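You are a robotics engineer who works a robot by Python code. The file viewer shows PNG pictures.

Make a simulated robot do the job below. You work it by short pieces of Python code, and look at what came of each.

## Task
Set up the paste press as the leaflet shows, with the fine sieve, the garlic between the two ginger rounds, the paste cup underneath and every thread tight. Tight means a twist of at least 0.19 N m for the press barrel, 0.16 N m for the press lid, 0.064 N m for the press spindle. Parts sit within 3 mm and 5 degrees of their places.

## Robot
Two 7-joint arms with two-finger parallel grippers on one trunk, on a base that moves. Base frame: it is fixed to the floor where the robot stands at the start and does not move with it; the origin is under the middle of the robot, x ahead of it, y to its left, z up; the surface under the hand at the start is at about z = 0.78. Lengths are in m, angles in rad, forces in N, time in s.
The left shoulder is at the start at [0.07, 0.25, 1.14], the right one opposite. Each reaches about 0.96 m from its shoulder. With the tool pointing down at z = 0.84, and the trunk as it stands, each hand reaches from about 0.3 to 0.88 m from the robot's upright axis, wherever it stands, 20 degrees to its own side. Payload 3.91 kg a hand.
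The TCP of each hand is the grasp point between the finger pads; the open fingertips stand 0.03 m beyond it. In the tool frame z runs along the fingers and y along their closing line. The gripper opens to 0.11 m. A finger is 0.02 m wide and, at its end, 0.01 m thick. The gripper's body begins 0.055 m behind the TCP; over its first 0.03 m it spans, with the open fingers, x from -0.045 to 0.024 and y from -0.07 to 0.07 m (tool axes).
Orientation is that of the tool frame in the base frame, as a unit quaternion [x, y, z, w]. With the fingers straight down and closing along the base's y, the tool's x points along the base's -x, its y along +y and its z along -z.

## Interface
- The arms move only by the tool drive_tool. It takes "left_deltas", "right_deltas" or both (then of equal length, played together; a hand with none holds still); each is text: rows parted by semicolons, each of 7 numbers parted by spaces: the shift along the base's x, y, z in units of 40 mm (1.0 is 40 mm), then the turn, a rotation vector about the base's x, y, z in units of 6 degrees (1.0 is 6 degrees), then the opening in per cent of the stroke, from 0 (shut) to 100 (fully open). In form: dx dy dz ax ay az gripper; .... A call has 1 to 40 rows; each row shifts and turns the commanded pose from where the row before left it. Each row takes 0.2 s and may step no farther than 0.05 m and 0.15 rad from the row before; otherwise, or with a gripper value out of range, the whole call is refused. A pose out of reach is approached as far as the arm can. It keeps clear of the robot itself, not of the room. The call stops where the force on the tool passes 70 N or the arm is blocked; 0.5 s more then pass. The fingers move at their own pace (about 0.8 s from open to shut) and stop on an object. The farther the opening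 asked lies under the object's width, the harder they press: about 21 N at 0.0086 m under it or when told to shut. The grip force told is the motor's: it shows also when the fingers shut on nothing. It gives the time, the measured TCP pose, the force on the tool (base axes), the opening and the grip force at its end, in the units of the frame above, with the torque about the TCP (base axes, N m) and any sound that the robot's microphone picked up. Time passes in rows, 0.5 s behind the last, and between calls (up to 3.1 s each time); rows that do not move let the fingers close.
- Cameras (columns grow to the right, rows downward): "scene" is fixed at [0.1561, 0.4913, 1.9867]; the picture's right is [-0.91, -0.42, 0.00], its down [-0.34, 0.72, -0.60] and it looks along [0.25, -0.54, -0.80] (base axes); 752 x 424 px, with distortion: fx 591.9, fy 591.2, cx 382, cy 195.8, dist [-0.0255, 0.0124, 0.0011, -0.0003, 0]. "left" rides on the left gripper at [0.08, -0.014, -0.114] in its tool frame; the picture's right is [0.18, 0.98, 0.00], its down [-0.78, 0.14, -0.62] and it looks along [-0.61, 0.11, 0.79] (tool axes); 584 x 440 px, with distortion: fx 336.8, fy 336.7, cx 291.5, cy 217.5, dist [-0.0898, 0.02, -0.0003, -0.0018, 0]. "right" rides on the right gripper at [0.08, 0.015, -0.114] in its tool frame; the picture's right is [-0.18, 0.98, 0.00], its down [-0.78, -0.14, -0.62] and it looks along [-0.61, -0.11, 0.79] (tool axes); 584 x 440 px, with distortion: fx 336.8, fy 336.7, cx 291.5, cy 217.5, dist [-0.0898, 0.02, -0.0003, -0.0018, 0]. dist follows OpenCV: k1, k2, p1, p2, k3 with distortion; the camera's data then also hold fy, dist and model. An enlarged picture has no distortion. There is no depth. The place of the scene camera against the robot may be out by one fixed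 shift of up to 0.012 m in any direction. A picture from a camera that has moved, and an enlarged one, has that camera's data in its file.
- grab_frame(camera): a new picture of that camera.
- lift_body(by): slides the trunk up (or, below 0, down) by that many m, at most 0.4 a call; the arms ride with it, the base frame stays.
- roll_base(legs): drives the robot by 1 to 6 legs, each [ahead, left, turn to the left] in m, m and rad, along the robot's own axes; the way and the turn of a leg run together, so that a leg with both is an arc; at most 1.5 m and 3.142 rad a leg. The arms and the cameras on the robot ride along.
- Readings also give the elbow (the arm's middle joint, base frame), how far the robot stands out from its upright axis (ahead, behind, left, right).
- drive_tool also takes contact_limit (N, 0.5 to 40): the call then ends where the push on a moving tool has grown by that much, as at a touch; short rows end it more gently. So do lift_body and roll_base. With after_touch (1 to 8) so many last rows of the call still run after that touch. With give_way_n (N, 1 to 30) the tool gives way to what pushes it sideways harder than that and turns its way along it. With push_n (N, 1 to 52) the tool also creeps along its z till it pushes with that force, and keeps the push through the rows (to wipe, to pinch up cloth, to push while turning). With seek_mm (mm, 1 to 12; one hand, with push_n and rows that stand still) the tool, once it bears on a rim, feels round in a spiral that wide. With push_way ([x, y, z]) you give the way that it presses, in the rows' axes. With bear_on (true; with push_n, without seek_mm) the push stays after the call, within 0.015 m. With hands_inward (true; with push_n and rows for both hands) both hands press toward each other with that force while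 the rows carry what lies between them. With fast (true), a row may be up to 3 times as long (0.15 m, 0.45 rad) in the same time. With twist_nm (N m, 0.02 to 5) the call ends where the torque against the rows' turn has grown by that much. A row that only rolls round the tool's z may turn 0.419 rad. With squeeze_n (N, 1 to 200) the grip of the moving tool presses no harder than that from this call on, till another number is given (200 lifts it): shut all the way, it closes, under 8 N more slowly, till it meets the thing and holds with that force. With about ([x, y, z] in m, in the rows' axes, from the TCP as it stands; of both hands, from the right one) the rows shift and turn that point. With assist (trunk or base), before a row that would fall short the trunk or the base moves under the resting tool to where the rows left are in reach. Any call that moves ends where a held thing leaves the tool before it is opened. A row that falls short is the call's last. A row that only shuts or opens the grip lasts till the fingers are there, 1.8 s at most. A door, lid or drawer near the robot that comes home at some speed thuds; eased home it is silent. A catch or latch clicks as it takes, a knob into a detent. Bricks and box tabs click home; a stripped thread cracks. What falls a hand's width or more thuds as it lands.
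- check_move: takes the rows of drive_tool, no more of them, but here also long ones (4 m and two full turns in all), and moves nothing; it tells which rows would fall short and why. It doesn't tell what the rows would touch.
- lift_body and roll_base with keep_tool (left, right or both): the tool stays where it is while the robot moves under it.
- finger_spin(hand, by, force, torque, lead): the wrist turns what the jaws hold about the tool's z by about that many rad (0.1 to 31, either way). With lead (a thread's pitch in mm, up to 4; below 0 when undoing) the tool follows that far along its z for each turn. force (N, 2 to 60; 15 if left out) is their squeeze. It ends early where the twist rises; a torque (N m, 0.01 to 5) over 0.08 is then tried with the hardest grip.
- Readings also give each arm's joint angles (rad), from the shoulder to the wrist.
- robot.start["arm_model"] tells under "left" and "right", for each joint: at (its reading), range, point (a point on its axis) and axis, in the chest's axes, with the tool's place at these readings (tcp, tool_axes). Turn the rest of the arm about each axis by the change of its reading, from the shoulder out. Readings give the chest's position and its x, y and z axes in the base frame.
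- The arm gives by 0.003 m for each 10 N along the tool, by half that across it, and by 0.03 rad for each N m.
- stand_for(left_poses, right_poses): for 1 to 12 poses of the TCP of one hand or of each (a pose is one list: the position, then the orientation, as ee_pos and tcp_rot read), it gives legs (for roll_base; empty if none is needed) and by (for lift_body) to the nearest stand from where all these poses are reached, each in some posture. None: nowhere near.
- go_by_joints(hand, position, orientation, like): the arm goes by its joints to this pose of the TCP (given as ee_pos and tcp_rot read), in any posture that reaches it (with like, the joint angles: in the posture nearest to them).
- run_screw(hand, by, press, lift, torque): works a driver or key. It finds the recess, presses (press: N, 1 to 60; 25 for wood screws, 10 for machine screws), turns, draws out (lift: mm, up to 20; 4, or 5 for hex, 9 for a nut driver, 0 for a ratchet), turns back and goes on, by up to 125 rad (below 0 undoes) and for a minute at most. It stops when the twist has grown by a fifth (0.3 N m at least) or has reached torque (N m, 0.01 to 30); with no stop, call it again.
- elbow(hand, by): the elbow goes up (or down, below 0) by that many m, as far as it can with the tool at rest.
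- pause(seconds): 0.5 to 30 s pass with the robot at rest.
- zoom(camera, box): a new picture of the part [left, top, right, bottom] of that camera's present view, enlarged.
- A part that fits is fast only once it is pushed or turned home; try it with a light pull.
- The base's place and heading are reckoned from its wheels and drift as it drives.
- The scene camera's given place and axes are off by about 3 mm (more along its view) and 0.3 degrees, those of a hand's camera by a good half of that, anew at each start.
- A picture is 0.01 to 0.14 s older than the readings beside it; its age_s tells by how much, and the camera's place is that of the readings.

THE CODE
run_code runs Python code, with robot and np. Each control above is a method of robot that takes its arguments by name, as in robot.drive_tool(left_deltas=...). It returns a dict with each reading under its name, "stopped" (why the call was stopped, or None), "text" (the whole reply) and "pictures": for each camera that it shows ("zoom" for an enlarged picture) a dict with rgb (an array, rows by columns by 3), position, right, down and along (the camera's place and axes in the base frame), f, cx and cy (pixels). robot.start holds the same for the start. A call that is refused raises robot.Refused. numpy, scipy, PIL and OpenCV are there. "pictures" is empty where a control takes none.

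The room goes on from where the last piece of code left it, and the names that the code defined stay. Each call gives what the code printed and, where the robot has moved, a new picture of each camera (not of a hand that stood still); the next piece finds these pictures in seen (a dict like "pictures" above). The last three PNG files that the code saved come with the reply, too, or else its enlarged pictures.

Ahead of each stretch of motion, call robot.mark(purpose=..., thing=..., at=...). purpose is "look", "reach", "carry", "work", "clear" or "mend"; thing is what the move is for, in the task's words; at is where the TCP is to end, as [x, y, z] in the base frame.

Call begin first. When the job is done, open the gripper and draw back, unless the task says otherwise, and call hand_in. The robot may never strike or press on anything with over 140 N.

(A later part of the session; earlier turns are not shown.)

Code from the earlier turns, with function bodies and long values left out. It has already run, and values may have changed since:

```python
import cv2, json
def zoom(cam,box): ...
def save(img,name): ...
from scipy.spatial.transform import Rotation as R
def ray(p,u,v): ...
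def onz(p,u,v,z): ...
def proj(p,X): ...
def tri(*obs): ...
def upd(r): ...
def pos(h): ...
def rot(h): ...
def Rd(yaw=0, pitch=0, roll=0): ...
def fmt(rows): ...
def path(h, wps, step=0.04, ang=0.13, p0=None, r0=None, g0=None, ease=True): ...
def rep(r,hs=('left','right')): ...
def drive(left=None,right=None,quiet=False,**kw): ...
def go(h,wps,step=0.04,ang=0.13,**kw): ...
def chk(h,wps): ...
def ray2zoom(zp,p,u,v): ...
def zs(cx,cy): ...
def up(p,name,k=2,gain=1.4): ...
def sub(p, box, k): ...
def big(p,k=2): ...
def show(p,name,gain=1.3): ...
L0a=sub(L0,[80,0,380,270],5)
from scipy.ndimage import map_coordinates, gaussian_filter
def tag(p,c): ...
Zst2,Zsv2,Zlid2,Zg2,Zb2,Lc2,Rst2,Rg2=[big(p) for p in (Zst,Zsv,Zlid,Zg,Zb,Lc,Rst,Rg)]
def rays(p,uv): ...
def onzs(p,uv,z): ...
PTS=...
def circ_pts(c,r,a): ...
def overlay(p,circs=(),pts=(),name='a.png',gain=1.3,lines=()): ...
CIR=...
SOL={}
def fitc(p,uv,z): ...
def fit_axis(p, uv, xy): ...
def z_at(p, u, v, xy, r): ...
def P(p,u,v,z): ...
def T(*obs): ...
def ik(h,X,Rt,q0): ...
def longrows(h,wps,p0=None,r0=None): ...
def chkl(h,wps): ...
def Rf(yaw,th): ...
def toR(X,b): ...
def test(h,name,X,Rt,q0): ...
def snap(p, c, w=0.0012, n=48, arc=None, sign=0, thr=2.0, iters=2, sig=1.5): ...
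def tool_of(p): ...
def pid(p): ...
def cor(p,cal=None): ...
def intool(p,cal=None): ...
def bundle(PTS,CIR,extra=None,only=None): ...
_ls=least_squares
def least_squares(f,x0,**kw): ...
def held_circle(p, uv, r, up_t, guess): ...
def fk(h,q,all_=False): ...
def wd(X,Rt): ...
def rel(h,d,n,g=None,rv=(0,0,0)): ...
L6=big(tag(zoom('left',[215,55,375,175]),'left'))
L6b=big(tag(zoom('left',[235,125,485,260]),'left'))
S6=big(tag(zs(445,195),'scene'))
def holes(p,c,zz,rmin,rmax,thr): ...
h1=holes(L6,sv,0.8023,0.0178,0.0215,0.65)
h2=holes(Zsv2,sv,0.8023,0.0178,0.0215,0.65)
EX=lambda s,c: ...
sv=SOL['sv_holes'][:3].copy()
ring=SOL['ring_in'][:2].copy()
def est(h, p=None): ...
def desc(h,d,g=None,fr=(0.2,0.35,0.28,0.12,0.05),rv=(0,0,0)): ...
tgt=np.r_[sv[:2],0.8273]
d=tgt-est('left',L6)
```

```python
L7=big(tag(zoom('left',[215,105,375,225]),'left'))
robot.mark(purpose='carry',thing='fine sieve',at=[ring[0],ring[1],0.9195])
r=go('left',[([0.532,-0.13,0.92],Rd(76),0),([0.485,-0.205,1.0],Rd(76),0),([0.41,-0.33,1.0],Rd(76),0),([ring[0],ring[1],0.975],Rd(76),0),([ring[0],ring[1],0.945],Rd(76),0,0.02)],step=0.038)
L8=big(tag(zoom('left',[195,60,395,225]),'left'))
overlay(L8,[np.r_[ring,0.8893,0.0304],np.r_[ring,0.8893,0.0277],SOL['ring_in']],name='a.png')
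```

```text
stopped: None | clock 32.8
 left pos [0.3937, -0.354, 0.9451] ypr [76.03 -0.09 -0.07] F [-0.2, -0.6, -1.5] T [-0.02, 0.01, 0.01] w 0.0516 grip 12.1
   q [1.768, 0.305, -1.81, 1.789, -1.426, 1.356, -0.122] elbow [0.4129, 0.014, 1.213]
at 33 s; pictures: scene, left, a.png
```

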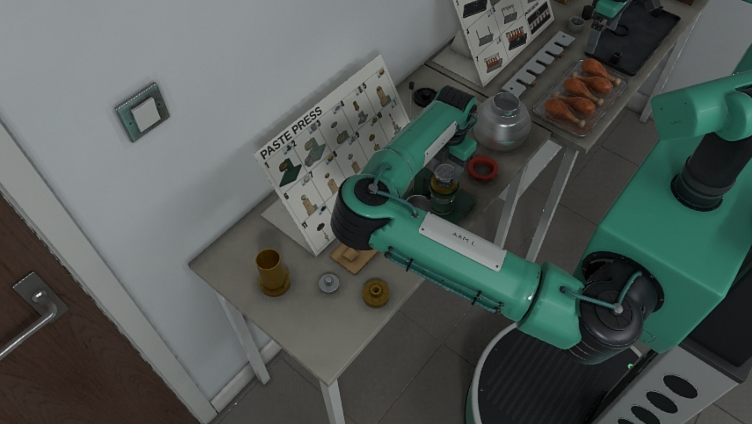

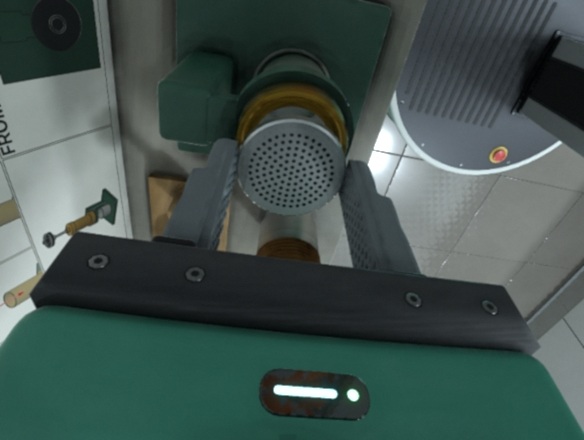

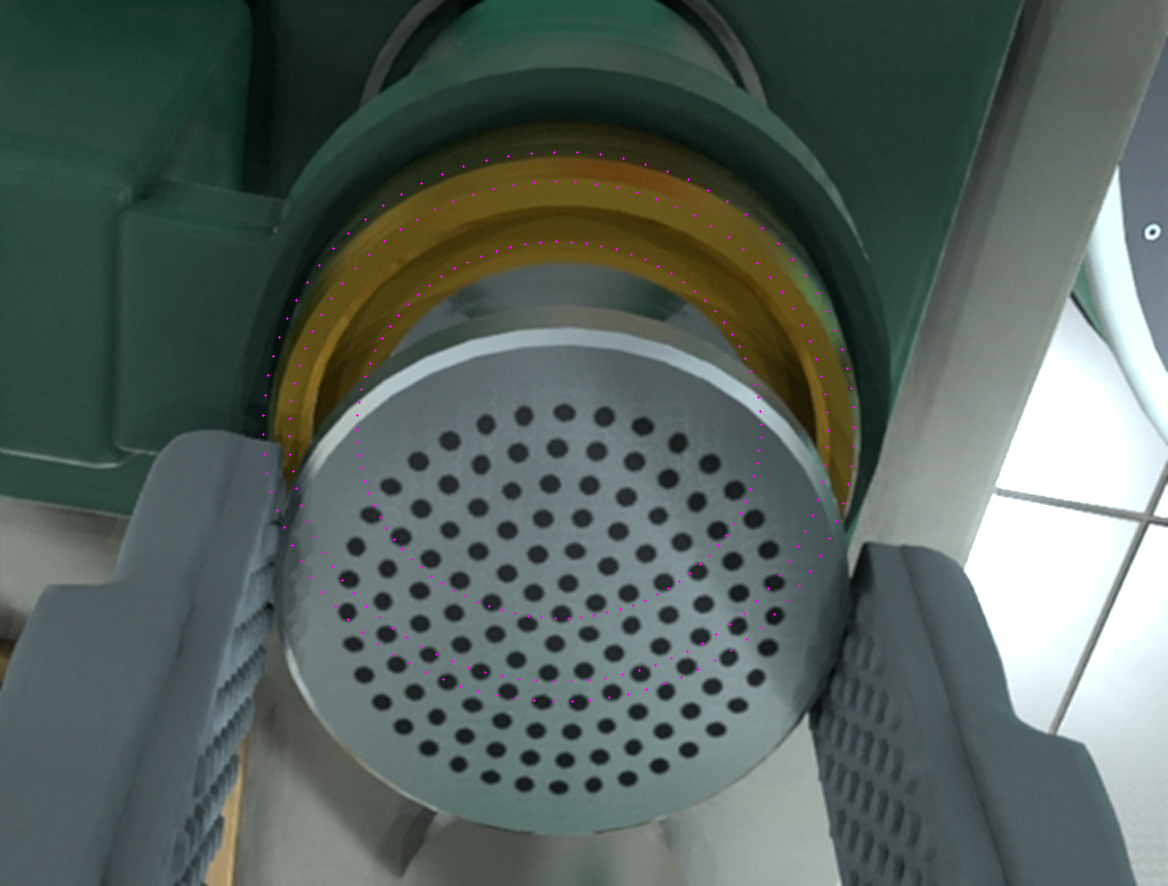

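```python
S8=big(tag(zs(445,185),'scene'));show(S8,'a.png',1.6)
def pose_circle(q,uv,r,c0,n0):
    d=rays(q,uv);o=q['position'];n0=np.array(n0,float);e1=np.cross(n0,[0.3,0.9,0.1]);e1/=np.linalg.norm(e1);e2=np.cross(n0,e1)
    def f(x):
        n=n0+x[3]*e1+x[4]*e2;n/=np.linalg.norm(n);X=o+d*(((x[:3]-o)@n)/(d@n))[:,None];return np.linalg.norm(X-x[:3],axis=1)-r
    s=_ls(f,np.r_[c0,0,0],x_scale=[.001,.001,.001,.02,.02]);n=n0+s.x[3]*e1+s.x[4]*e2
    return s.x[:3],n/np.linalg.norm(n),np.abs(s.fun).max()
tp=tool_of(L8)[0];g=tp+[0,0,-0.0245]
h8=holes(L8,g,g[2],0.0176,0.0212,0.65);print(len(h8),pose_circle(cor(L8),h8,0.0192,g,[0,0,1]))
tp7=tool_of(L7)[0];g7=tp7+[0,0,-0.0245];h7=holes(L7,g7,g7[2],0.0176,0.0212,0.65);print(len(h7),pose_circle(cor(L7),h7,0.0192,g7,[0,0,1]),tp7,tp)
for z in (0.8845,0.8865,0.8885):
    print(fitc(L8,[(392,355),(470,288),(565,263),(660,285),(735,360)],z))
uv,c=snap(L8,np.r_[ring+[0,0.002],0.8865,0.0211],w=0.001,arc=(200,320));print(c)
```

```text
36 (array([ 0.3933, -0.3518,  0.92  ]), array([-0.0051, -0.0068,  1.    ]), np.float64(7.504873323867234e-05))
36 (array([ 0.5334, -0.126 ,  0.8023]), array([0.0024, 0.0002, 1.    ]), np.float64(6.995312774745605e-05)) [ 0.5336 -0.1259  0.8273] [ 0.3933 -0.3518  0.945 ]
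[ 0.3931 -0.3501  0.8845  0.0207]
[ 0.3931 -0.3511  0.8865  0.0205]
[ 0.393  -0.352   0.8885  0.0202]
[ 0.3931 -0.3506  0.8865  0.0211]
at 33 s; pictures: a.png
```

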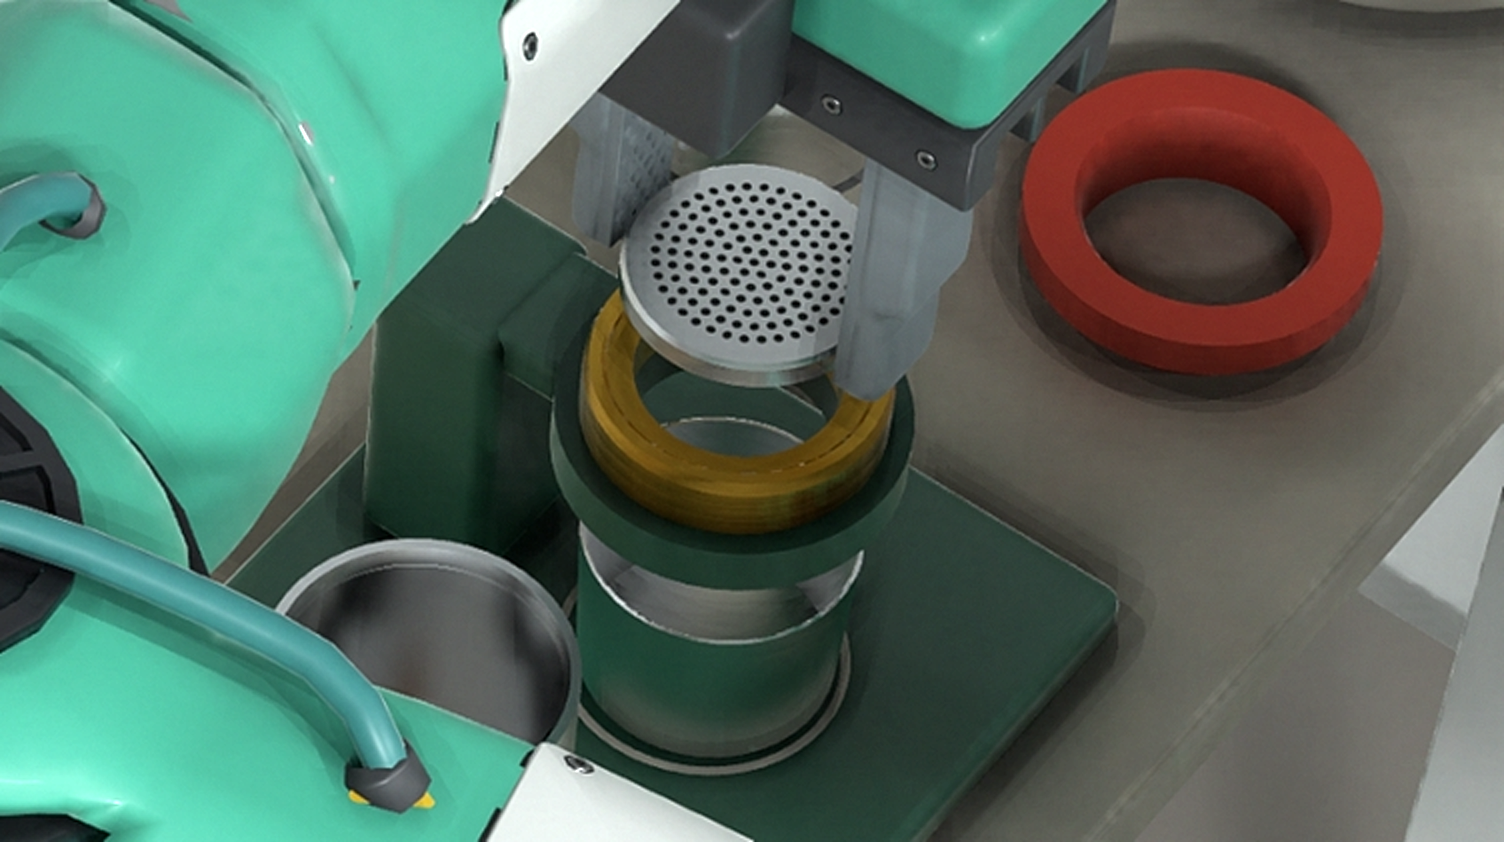

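```python
g=P(S8,757,263,0.92);hs=holes(S8,g,0.92,0.0176,0.0212,0.65);print(len(hs))
for z in (0.919,0.92,0.921): print(fitc(S8,hs,z),fitc(S8,hs,z)[:2]-ring)
```

```text
33
[ 0.3941 -0.3542  0.919   0.0192] [ 0.0006 -0.0016]
[ 0.3938 -0.3534  0.92    0.0192] [ 0.0004 -0.0008]
[ 0.3936 -0.3526  0.921   0.0192] [0.0001 0.    ]
at 33 s; pictures: none, as the robot has not moved
```

```python
r=drive(left=desc('left',[-0.0003,0.001,-0.018],fr=(0.45,0.35,0.2))+rel('left',[0,0,-0.012],8),contact_limit=3)
L9=big(tag(zoom('left',[195,70,395,235]),'left'));S9=big(tag(zs(445,185),'scene'));show(L9,'a.png',1.4);show(S9,'b.png',1.6)
```

```text
stopped: stopped in row 9 (left hand): the force on the tool changed by as much as was asked; the commanded pose now lies on the row's line, as far along as the tool got | clock 35.2
 left pos [0.393, -0.3506, 0.922] ypr [76.03 -0.09 -0.07] F [0.4, -0.7, -0.8] T [0.0, 0.01, 0.01] w 0.0516 grip 12.0
   q [1.747, 0.3, -1.847, 1.789, -1.454, 1.318, -0.115] elbow [0.4152, 0.0078, 1.2048]
at 35 s; pictures: scene, left, a.png, b.png
```

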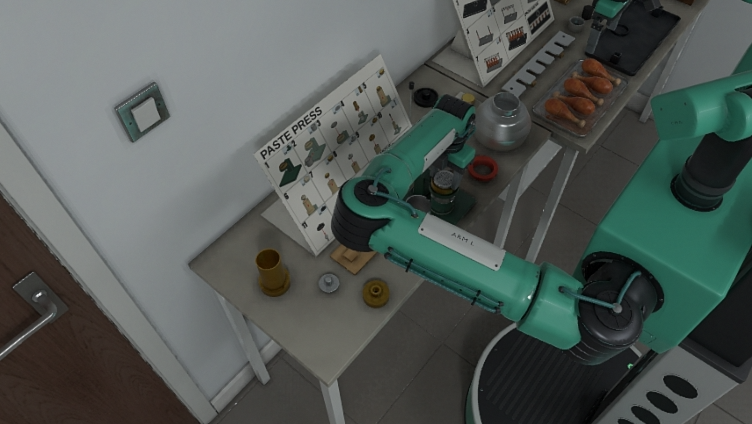

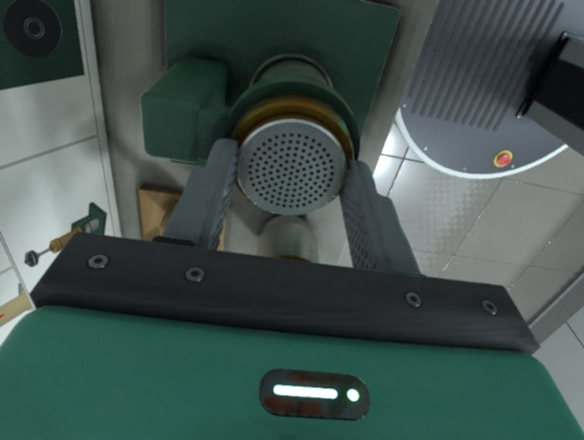

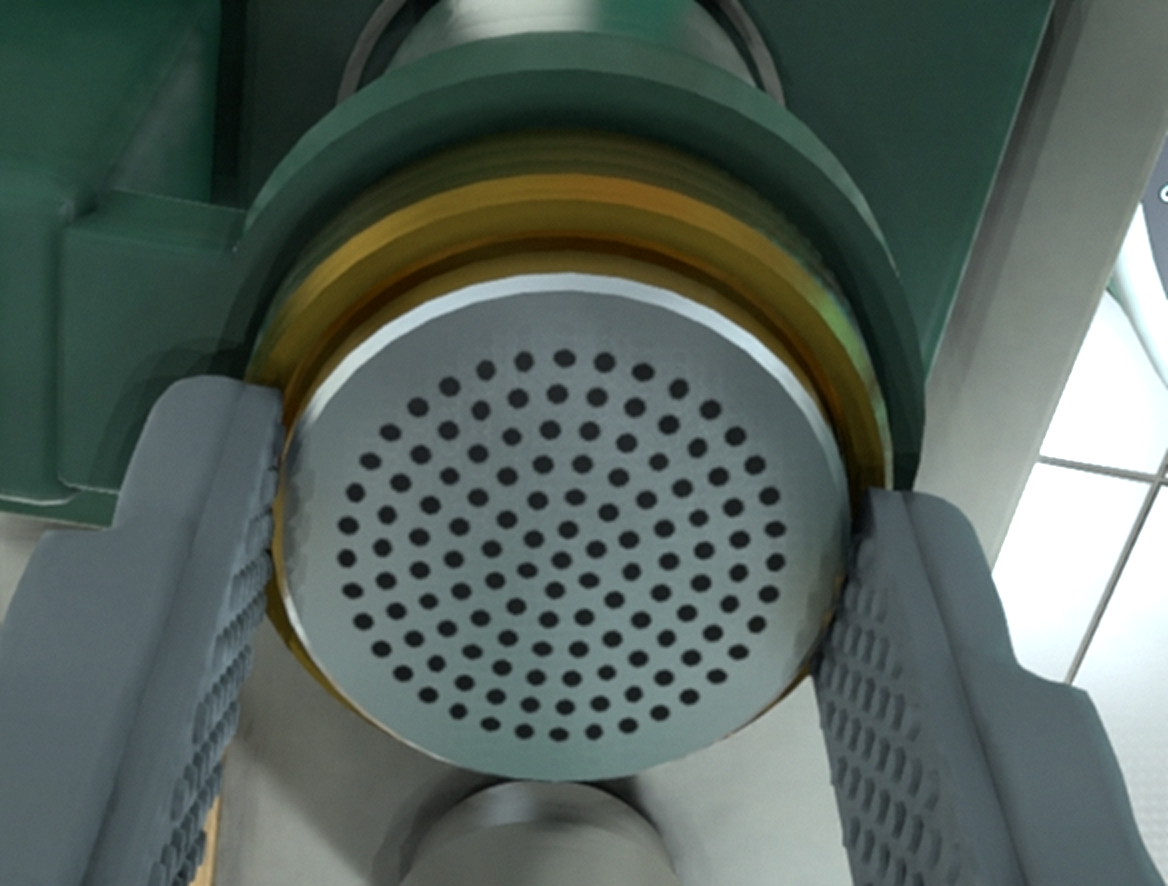

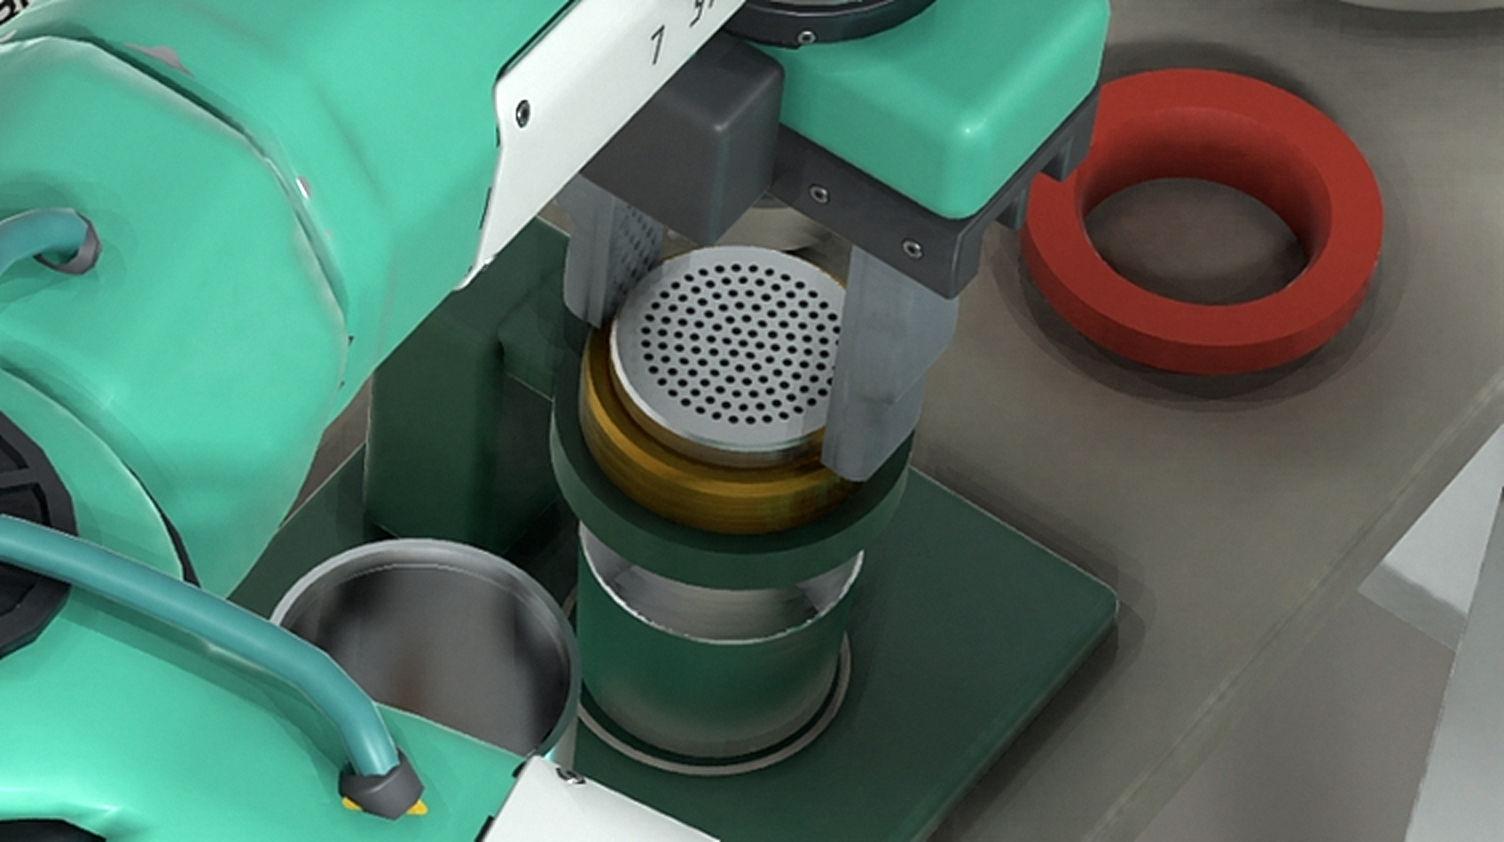

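```python
tp=tool_of(L9)[0];g=tp+[0,0,-0.0248];h9=holes(L9,g,g[2],0.0176,0.0212,0.65);c9,n9,e=pose_circle(cor(L9),h9,0.0192,g,[0,0,1]);print(tp,c9,n9)
def fit_r(p,uv,r,c0):
    q=cor(p);s=_ls(lambda x:np.linalg.norm(onzs(q,uv,x[2])[:,:2]-x[:2],axis=1)-r,c0,x_scale=0.001);return s.x,np.abs(s.fun).max().round(5)
for z in (0.889,0.891): print(fitc(L9,[(275,375),(400,240),(565,198),(730,240),(850,360),(885,470)],z))
g=P(S9,745,344,c9[2]);hs=holes(S9,g,c9[2],0.0176,0.0212,0.65);print(fitc(S9,hs,c9[2])[:2]-ring)
```

```text
[ 0.392  -0.3508  0.922 ] [ 0.392  -0.3508  0.897 ] [-0.0047 -0.0049  1.    ]
[ 0.3915 -0.3512  0.889   0.0293]
[ 0.3914 -0.3523  0.891   0.0289]
[-0.0001  0.0009]
at 35 s; pictures: none, as the robot has not moved
```

```python
bt=SOL['barrel_top']
robot.mark(purpose='clear',thing='fine sieve',at=[ring[0],ring[1],0.96])
r=drive(left=[[0]*6+[56]]+desc('left',[0,0,0.035],60,fr=(0.3,0.7)),quiet=True)
S10=big(tag(zs(445,185),'scene'));L10=big(tag(zoom('left',[195,40,395,205]),'left'))
hs=holes(S10,np.r_[ring,0.894],0.894,0.0176,0.0212,0.65);print(len(hs),fitc(S10,hs,0.894)-np.r_[ring,0,0])
h10=holes(L10,np.r_[ring,0.894],0.894,0.0172,0.0222,0.65);print(len(h10),pose_circle(cor(L10),h10,0.0192,np.r_[ring,0.894],[0,0,1]))
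show(L10,'a.png',1.4);show(S10,'b.png',1.6)
robot.mark(purpose='reach',thing='press barrel',at=[bt[0],bt[1],0.862])
r=go('left',[([0.40,-0.34,1.0],Rd(80),62),([0.50,-0.19,1.015],Rd(115),66),([0.645,-0.01,0.985],Rd(162),70),([bt[0],bt[1],0.935],Rd(166),70)])
```

```text
36 [0.0002 0.0006 0.894  0.0192]
35 (array([ 0.3928, -0.35  ,  0.8906]), array([-0.0127, -0.0101,  0.9999]), np.float64(0.0022215073082682037))
stopped: None | clock 40.1
 left pos [0.6606, 0.0088, 0.9358] ypr [165.86   0.04  -0.58] F [1.1, -0.4, 0.4] T [-0.01, 0.03, 0.01] w 0.0769 grip 0.1
   q [1.789, 0.84, -1.974, 1.299, -1.374, 1.382, 0.415] elbow [0.3563, 0.2147, 1.1903]
at 40 s; pictures: scene, left, a.png, b.png
```

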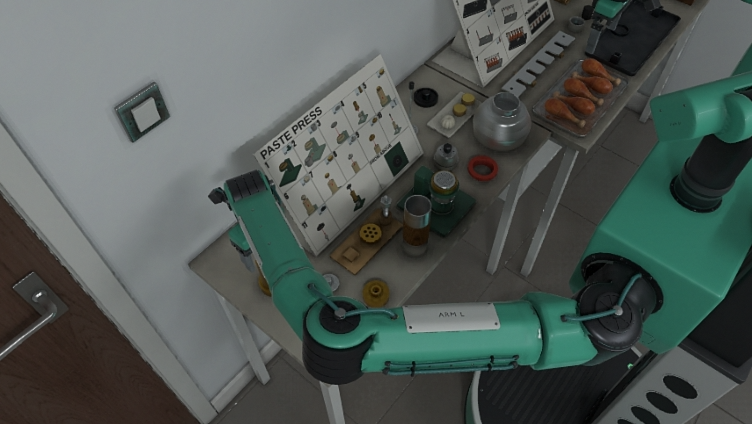

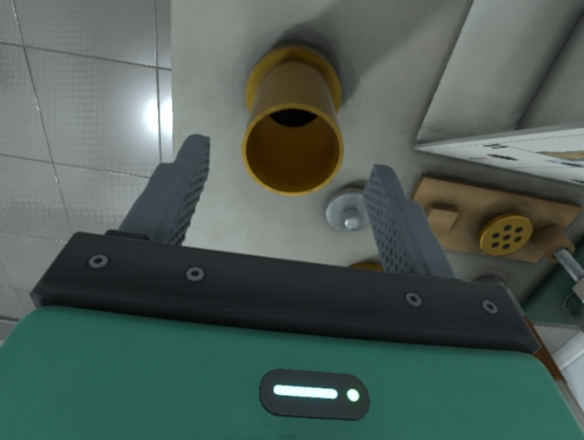

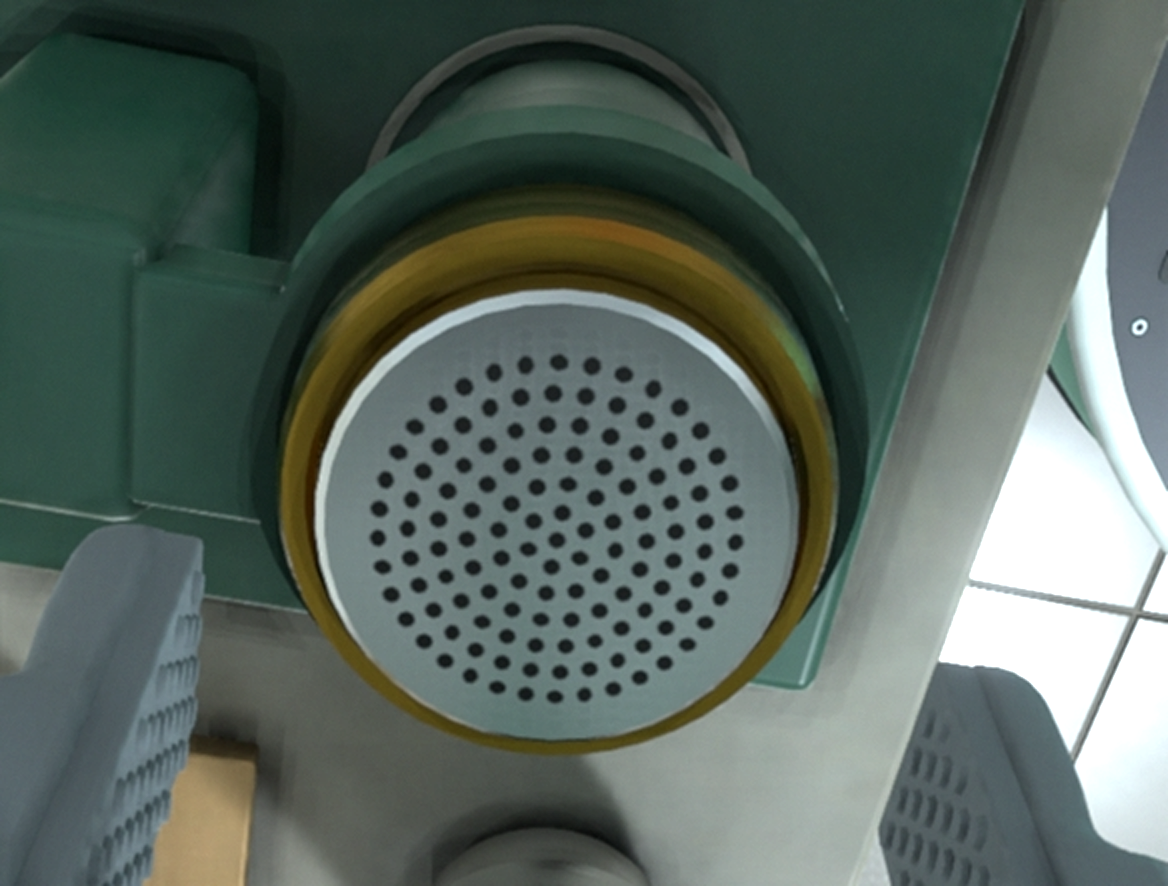

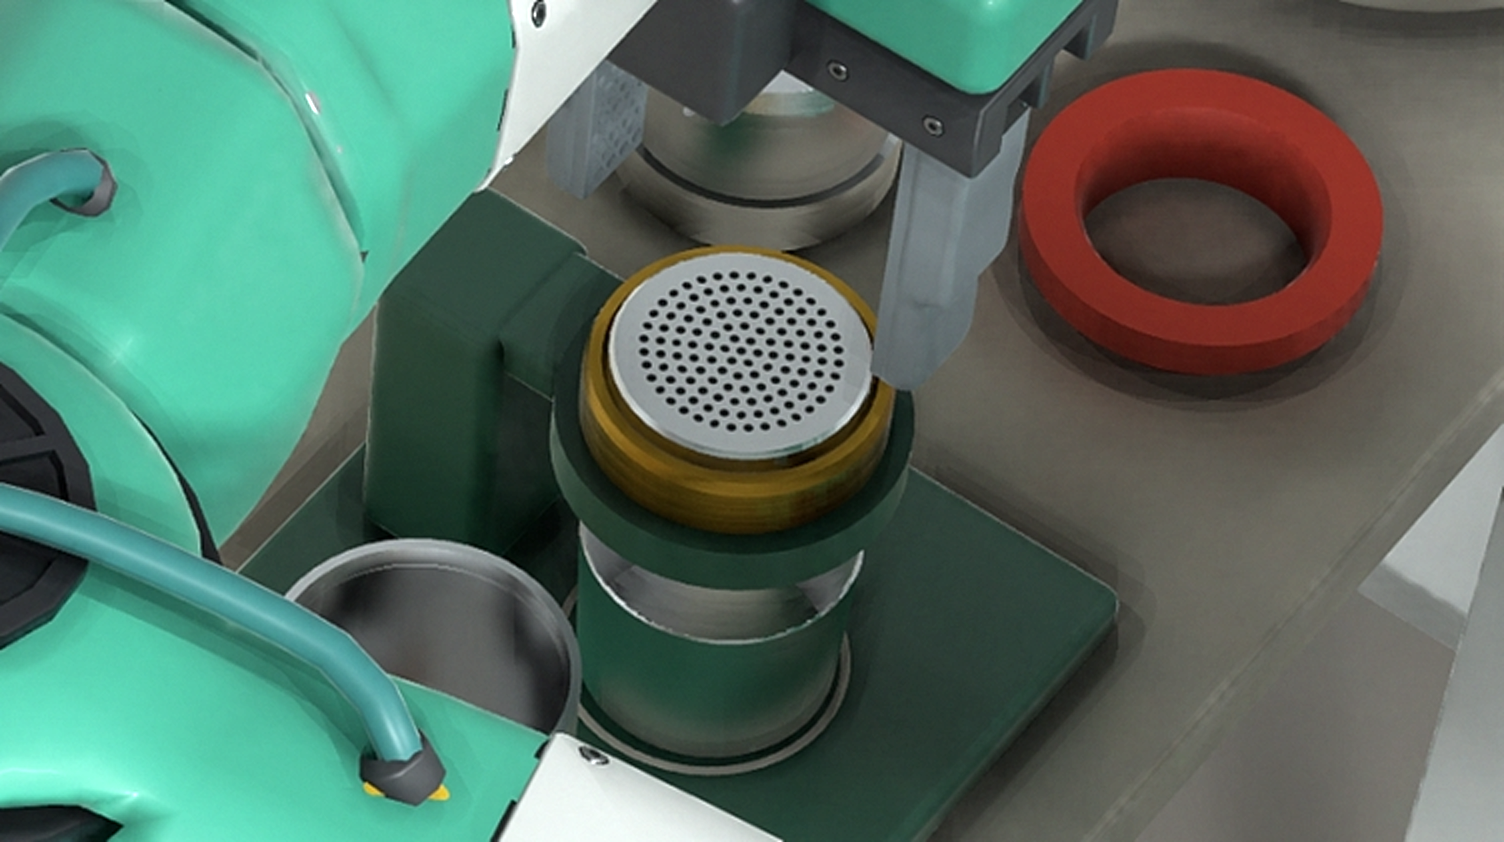

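```python
L11=big(tag(zoom('left',[190,35,400,205]),'left'))
uv,c=snap(L11,bt,w=0.002,iters=3);print(c,len(uv),bt,tool_of(L11)[0],pos('left'))
overlay(L11,[c,np.r_[c[:2],0.797,0.035],np.r_[c[:2],0.779,0.035]],name='a.png')
print(fit_r(L11,uv,0.0273,bt[:3]))
hs=holes(S10,np.r_[ring,0.895],0.895,0.0176,0.0212,0.65);h10=holes(L10,np.r_[0.3925,-0.351,0.895],0.895,0.0176,0.0212,0.65);print(pose_circle(cor(L10),h10,0.0192,np.r_[ring,0.894],[0,0,1]),tool_of(L10)[0])
```

```text
[0.6607 0.0079 0.8854 0.0262] 25 [0.6617 0.0083 0.8854 0.0273] [0.6623 0.0089 0.9352] [0.6606 0.0088 0.9358]
(array([0.6574, 0.0081, 0.8787]), np.float64(0.00023))
(array([ 0.3917, -0.3503,  0.8948]), array([0.0004, 0.0033, 1.    ]), np.float64(7.703631861135166e-05)) [ 0.3913 -0.3499  0.957 ]
at 40 s; pictures: a.png
```

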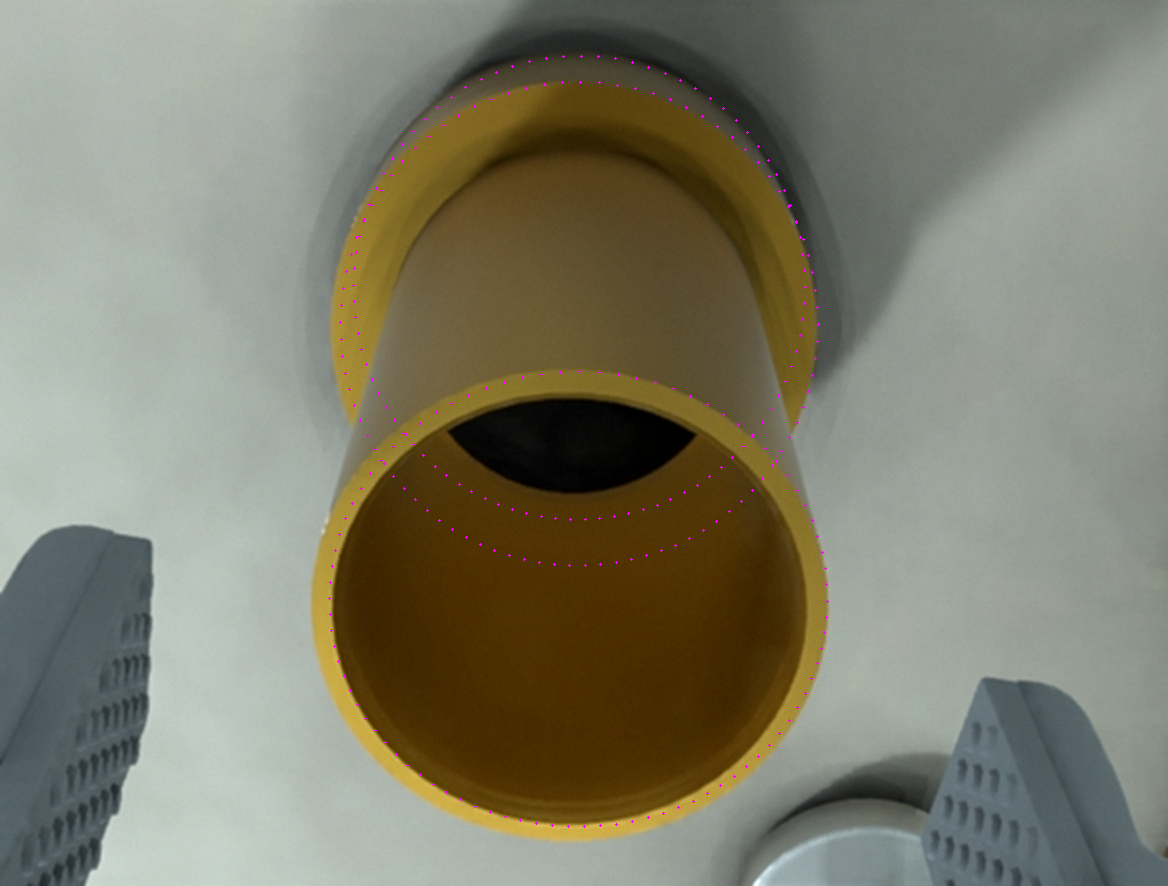

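```python
def estR(h,p=None):
    p=p or tag(seen[h],h)
    return R.concatenate([R.from_matrix(tool_of(p)[1]),rot(h)]).mean()
def ypr(r): return (r*R.from_quat([0,1,0,0]).inv()).as_euler('ZYX',degrees=True).round(2)
uv,c=snap(L11,fitc(L11,[(311,600),(575,368),(829,605),(572,842)],0.8854),w=0.0006);print(c,len(uv),fit_r(L11,uv,0.0273,bt[:3]))
print('collar',fitc(L11,[(331,325),(578,81),(818,322),(353,415),(796,425)],0.797))
print(ypr(estR('left',L11)),ypr(R.from_matrix(tool_of(L11)[1])))
CIR['barrel_top'].append((L11,uv))
tgt=np.r_[c[:2],0.862];d=tgt-tool_of(L11)[0];rv=np.degrees((Rd(166)*estR('left',L11).inv()).as_rotvec());print(d,rv)
r=drive(left=desc('left',d,66,rv=rv)+[[0]*6+[0]],squeeze_n=200)
```

```text
[0.66   0.0089 0.8854 0.0273] 48 (array([0.66  , 0.0088, 0.8855]), np.float64(0.00016))
collar [0.6605 0.0084 0.797  0.0355]
[165.82   0.07  -0.6 ] [165.78   0.1   -0.62]
[-0.0023 -0.0001 -0.0732] [-0.5655  0.2152  0.1755]
stopped: None | clock 42.9
 left pos [0.6589, 0.0094, 0.8625] ypr [166.11   0.11  -0.01] F [0.2, 2.2, 0.2] T [0.19, 0.06, -0.04] w 0.0541 grip 21.0
   q [1.67, 0.833, -1.977, 1.281, -1.403, 1.271, 0.415] elbow [0.3606, 0.2134, 1.1586]
at 43 s; pictures: scene, left
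```

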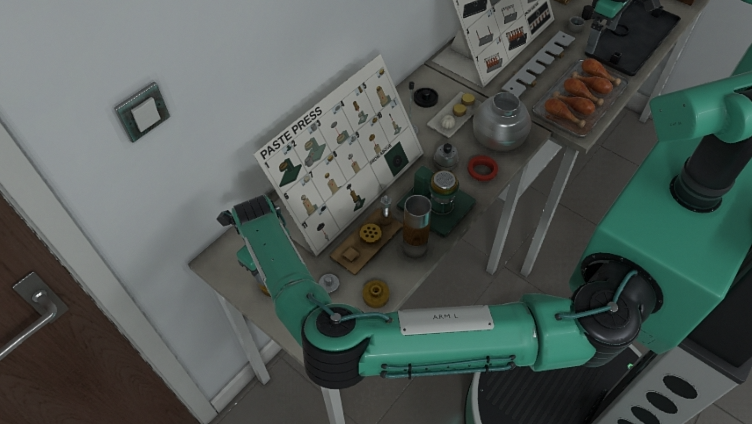

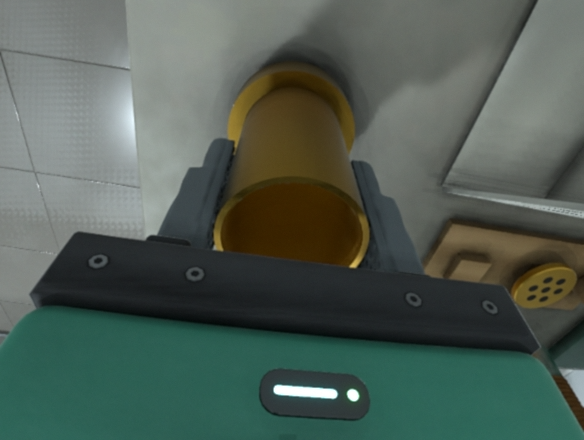

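```python
ringL=np.array([0.3925,-0.3512])   # the ring as the left hand finds it
wp=[([0.655,0.003,0.95],Rd(168),0),([0.56,-0.11,1.06],Rd(192),0),([0.42,-0.31,1.068],Rd(226),0),([ringL[0],ringL[1],1.04],Rd(232),0),([ringL[0],ringL[1],0.997],Rd(232),0,0.025)]
rows=path('left',wp,r0=estR('left'),p0=est('left'));t=robot.check_move(left_deltas=fmt(rows))['text'];print(t)
robot.mark(purpose='carry',thing='press barrel',at=[ringL[0],ringL[1],0.965])
if 'every row' in t:
    r=drive(left=rows);print([l for l in r['text'].split('\n') if 'allow' in l])
    L12=big(tag(zoom('left',[170,20,420,280]),'left'));S12=big(tag(zs(445,175),'scene'));show(L12,'a.png',1.4);show(S12,'b.png',1.6)
```

```text
every row is in reach
stopped: None | clock 47.6
 left pos [0.3943, -0.3522, 0.994] ypr [-127.9     0.16    0.2 ] F [-0.8, -0.5, -4.3] T [0.0, 0.0, -0.01] w 0.0541 grip 20.9
   q [2.002, 0.267, -1.957, 1.785, -1.208, 1.243, 2.534] elbow [0.3867, 0.0029, 1.3004]
["left joints allow a turn about the tool's z of: [5.585, -1.047]"]
at 48 s; pictures: scene, left, a.png, b.png
```

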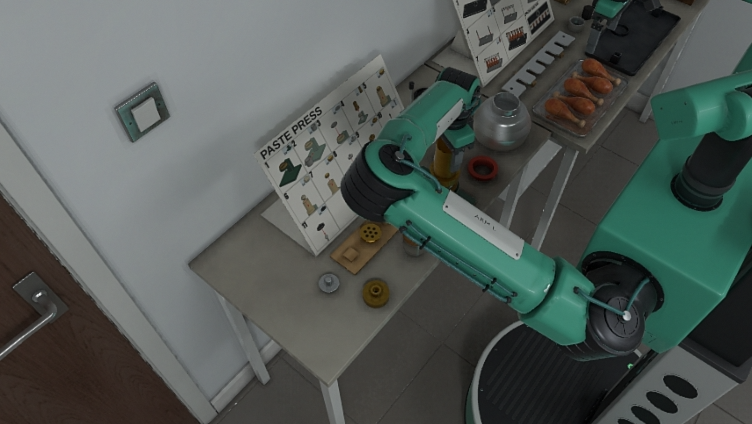

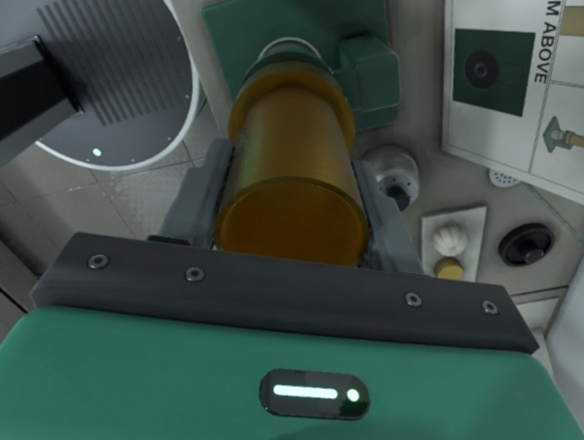

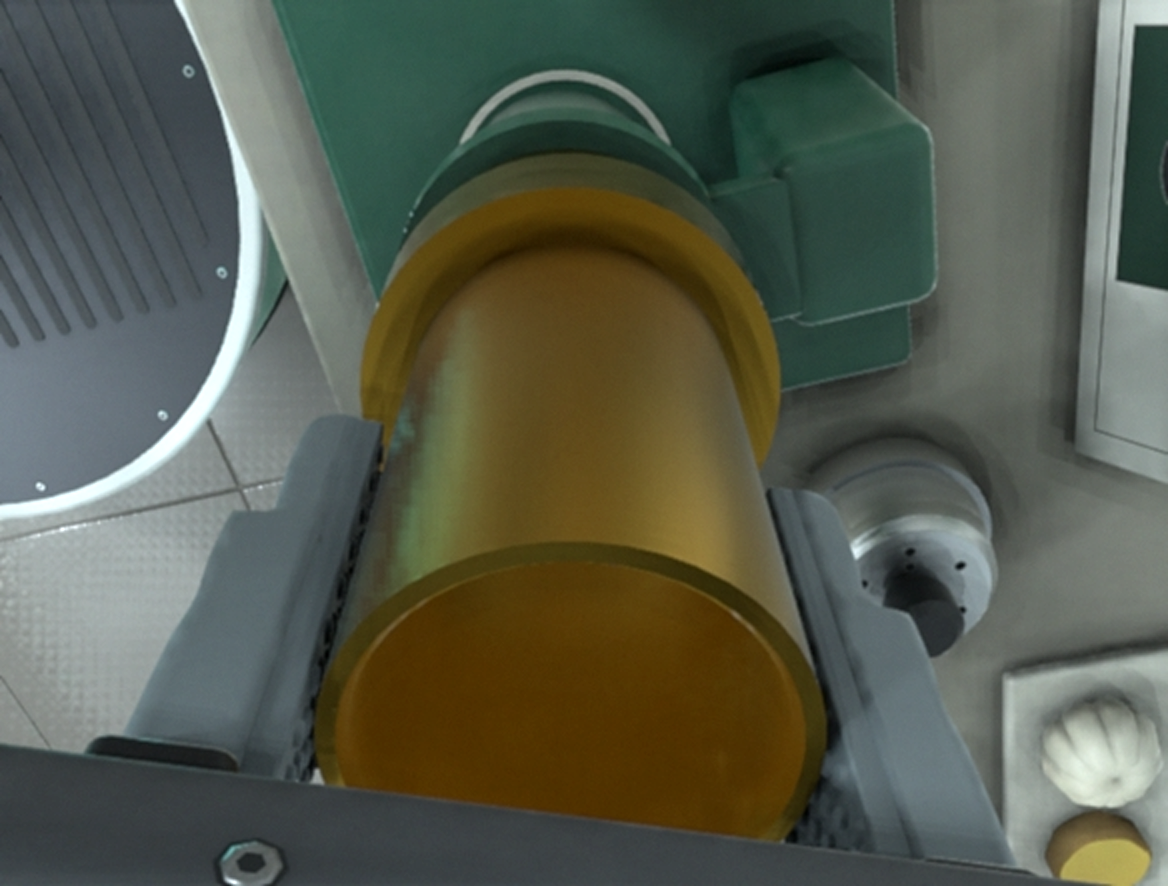

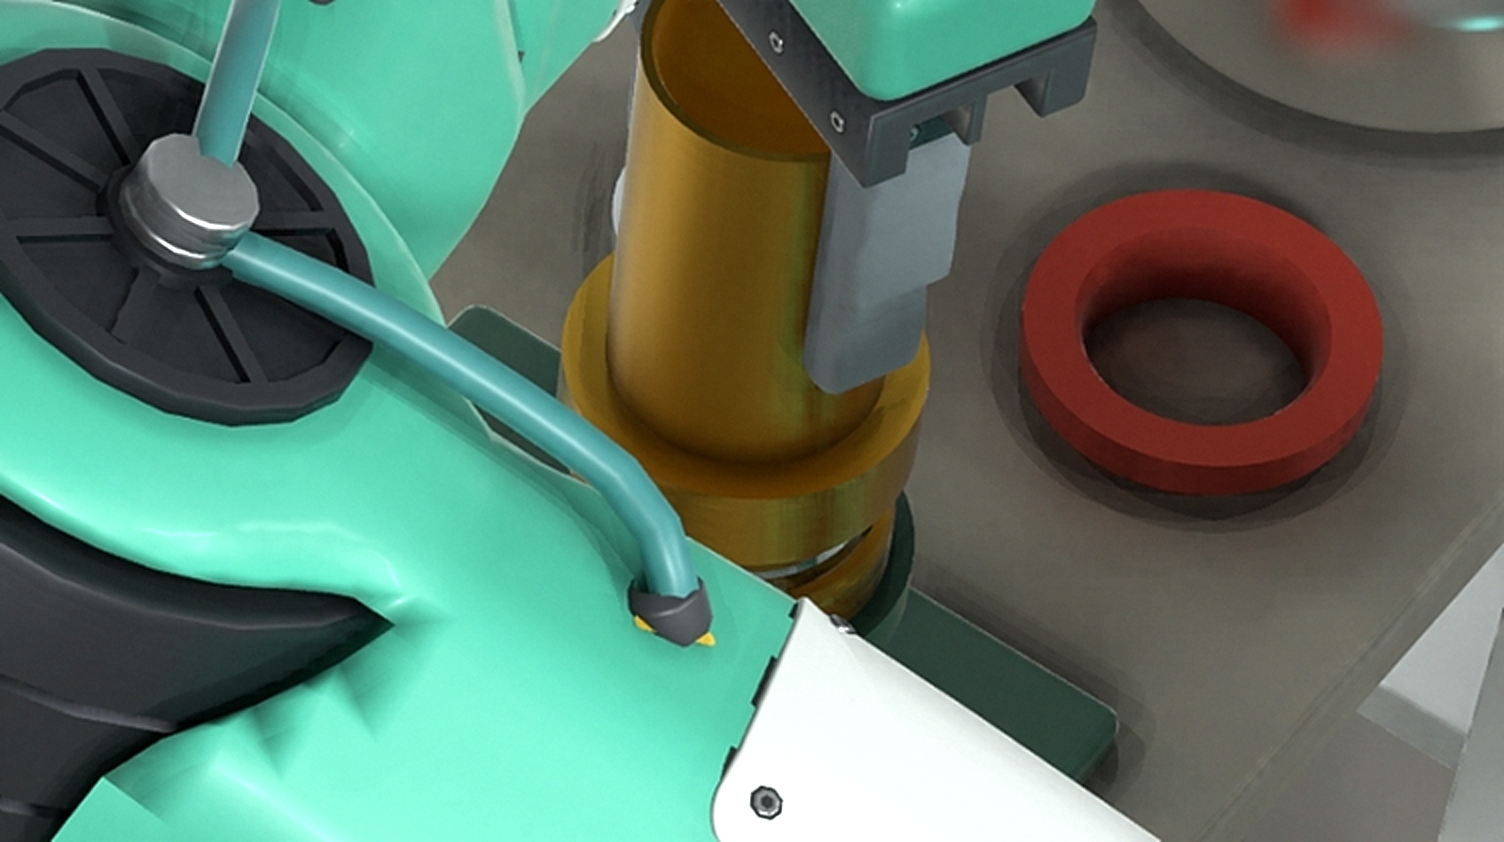

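```python
tp=tool_of(L12)[0];print(tp,ypr(R.from_matrix(tool_of(L12)[1])))
zc=tp[2]-0.0655
uvc,c=snap(L12,fitc(L12,[(361,385),(575,187),(780,385),(445,235),(700,240),(762,460)],zc),w=0.0008,arc=(-50,150));print('collar hand',c,len(uvc),fit_r(L12,uvc,0.0352,c[:3]))
uvt,ct_=snap(L12,fitc(L12,[(316,720),(575,541),(826,730),(420,580),(730,590)],tp[2]+0.023),w=0.0006,arc=(-40,140));print('top hand',ct_,fit_r(L12,uvt,0.0273,ct_[:3]))
w12=[(466,137),(500,97),(565,76),(625,95),(665,138)]
print('white hand',fitc(L12,w12,0.7925))
def fit_xy(p,uv,z,r,c0):
    X=onzs(cor(p),uv,z)[:,:2];s=_ls(lambda x:np.linalg.norm(X-x,axis=1)-r,c0[:2],x_scale=0.001);return s.x,np.abs(s.fun).max().round(5)
print('white hand r fixed',fit_xy(L12,w12,0.7925,0.030,ring))
uvs,cs_=snap(S12,fitc(S12,[(562,350),(610,255),(620,455),(760,498),(880,460),(930,365)],zc),w=0.0008);print('collar scene',cs_,len(uvs),cs_[:2]-ring)
print('green ring top L9',fitc(L9,[(245,235),(400,110),(560,69),(740,115),(870,240),(925,430)],0.8745), 'L12',fitc(L12,[(410,225),(470,150),(565,120),(650,142),(712,200)],0.8745))
overlay(L12,[c,ct_,np.r_[ring,0.7925,0.03],np.r_[ring,0.8745,0.037],np.r_[ring,0.8645,0.037]],name='a.png',gain=1.5);overlay(S12,[cs_],name='b.png',gain=1.5)
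```

```text
[ 0.3942 -0.3514  0.9949] [-127.96    0.21    0.21]
collar hand [ 0.3949 -0.3511  0.9294  0.0358] 45 (array([ 0.3956, -0.3499,  0.9324]), np.float64(0.00014))
top hand [ 0.3938 -0.3521  1.0179  0.0278] (array([ 0.3944, -0.3508,  1.0195]), np.float64(0.0001))
white hand [ 0.3934 -0.353   0.7925  0.0309]
white hand r fixed (array([ 0.3939, -0.352 ]), np.float64(0.00039))
collar scene [ 0.3957 -0.3518  0.9294  0.0356] 23 [0.0023 0.0008]
green ring top L9 [ 0.3922 -0.3503  0.8745  0.0362] L12 [ 0.394  -0.3524  0.8745  0.036 ]
at 48 s; pictures: a.png, b.png
```

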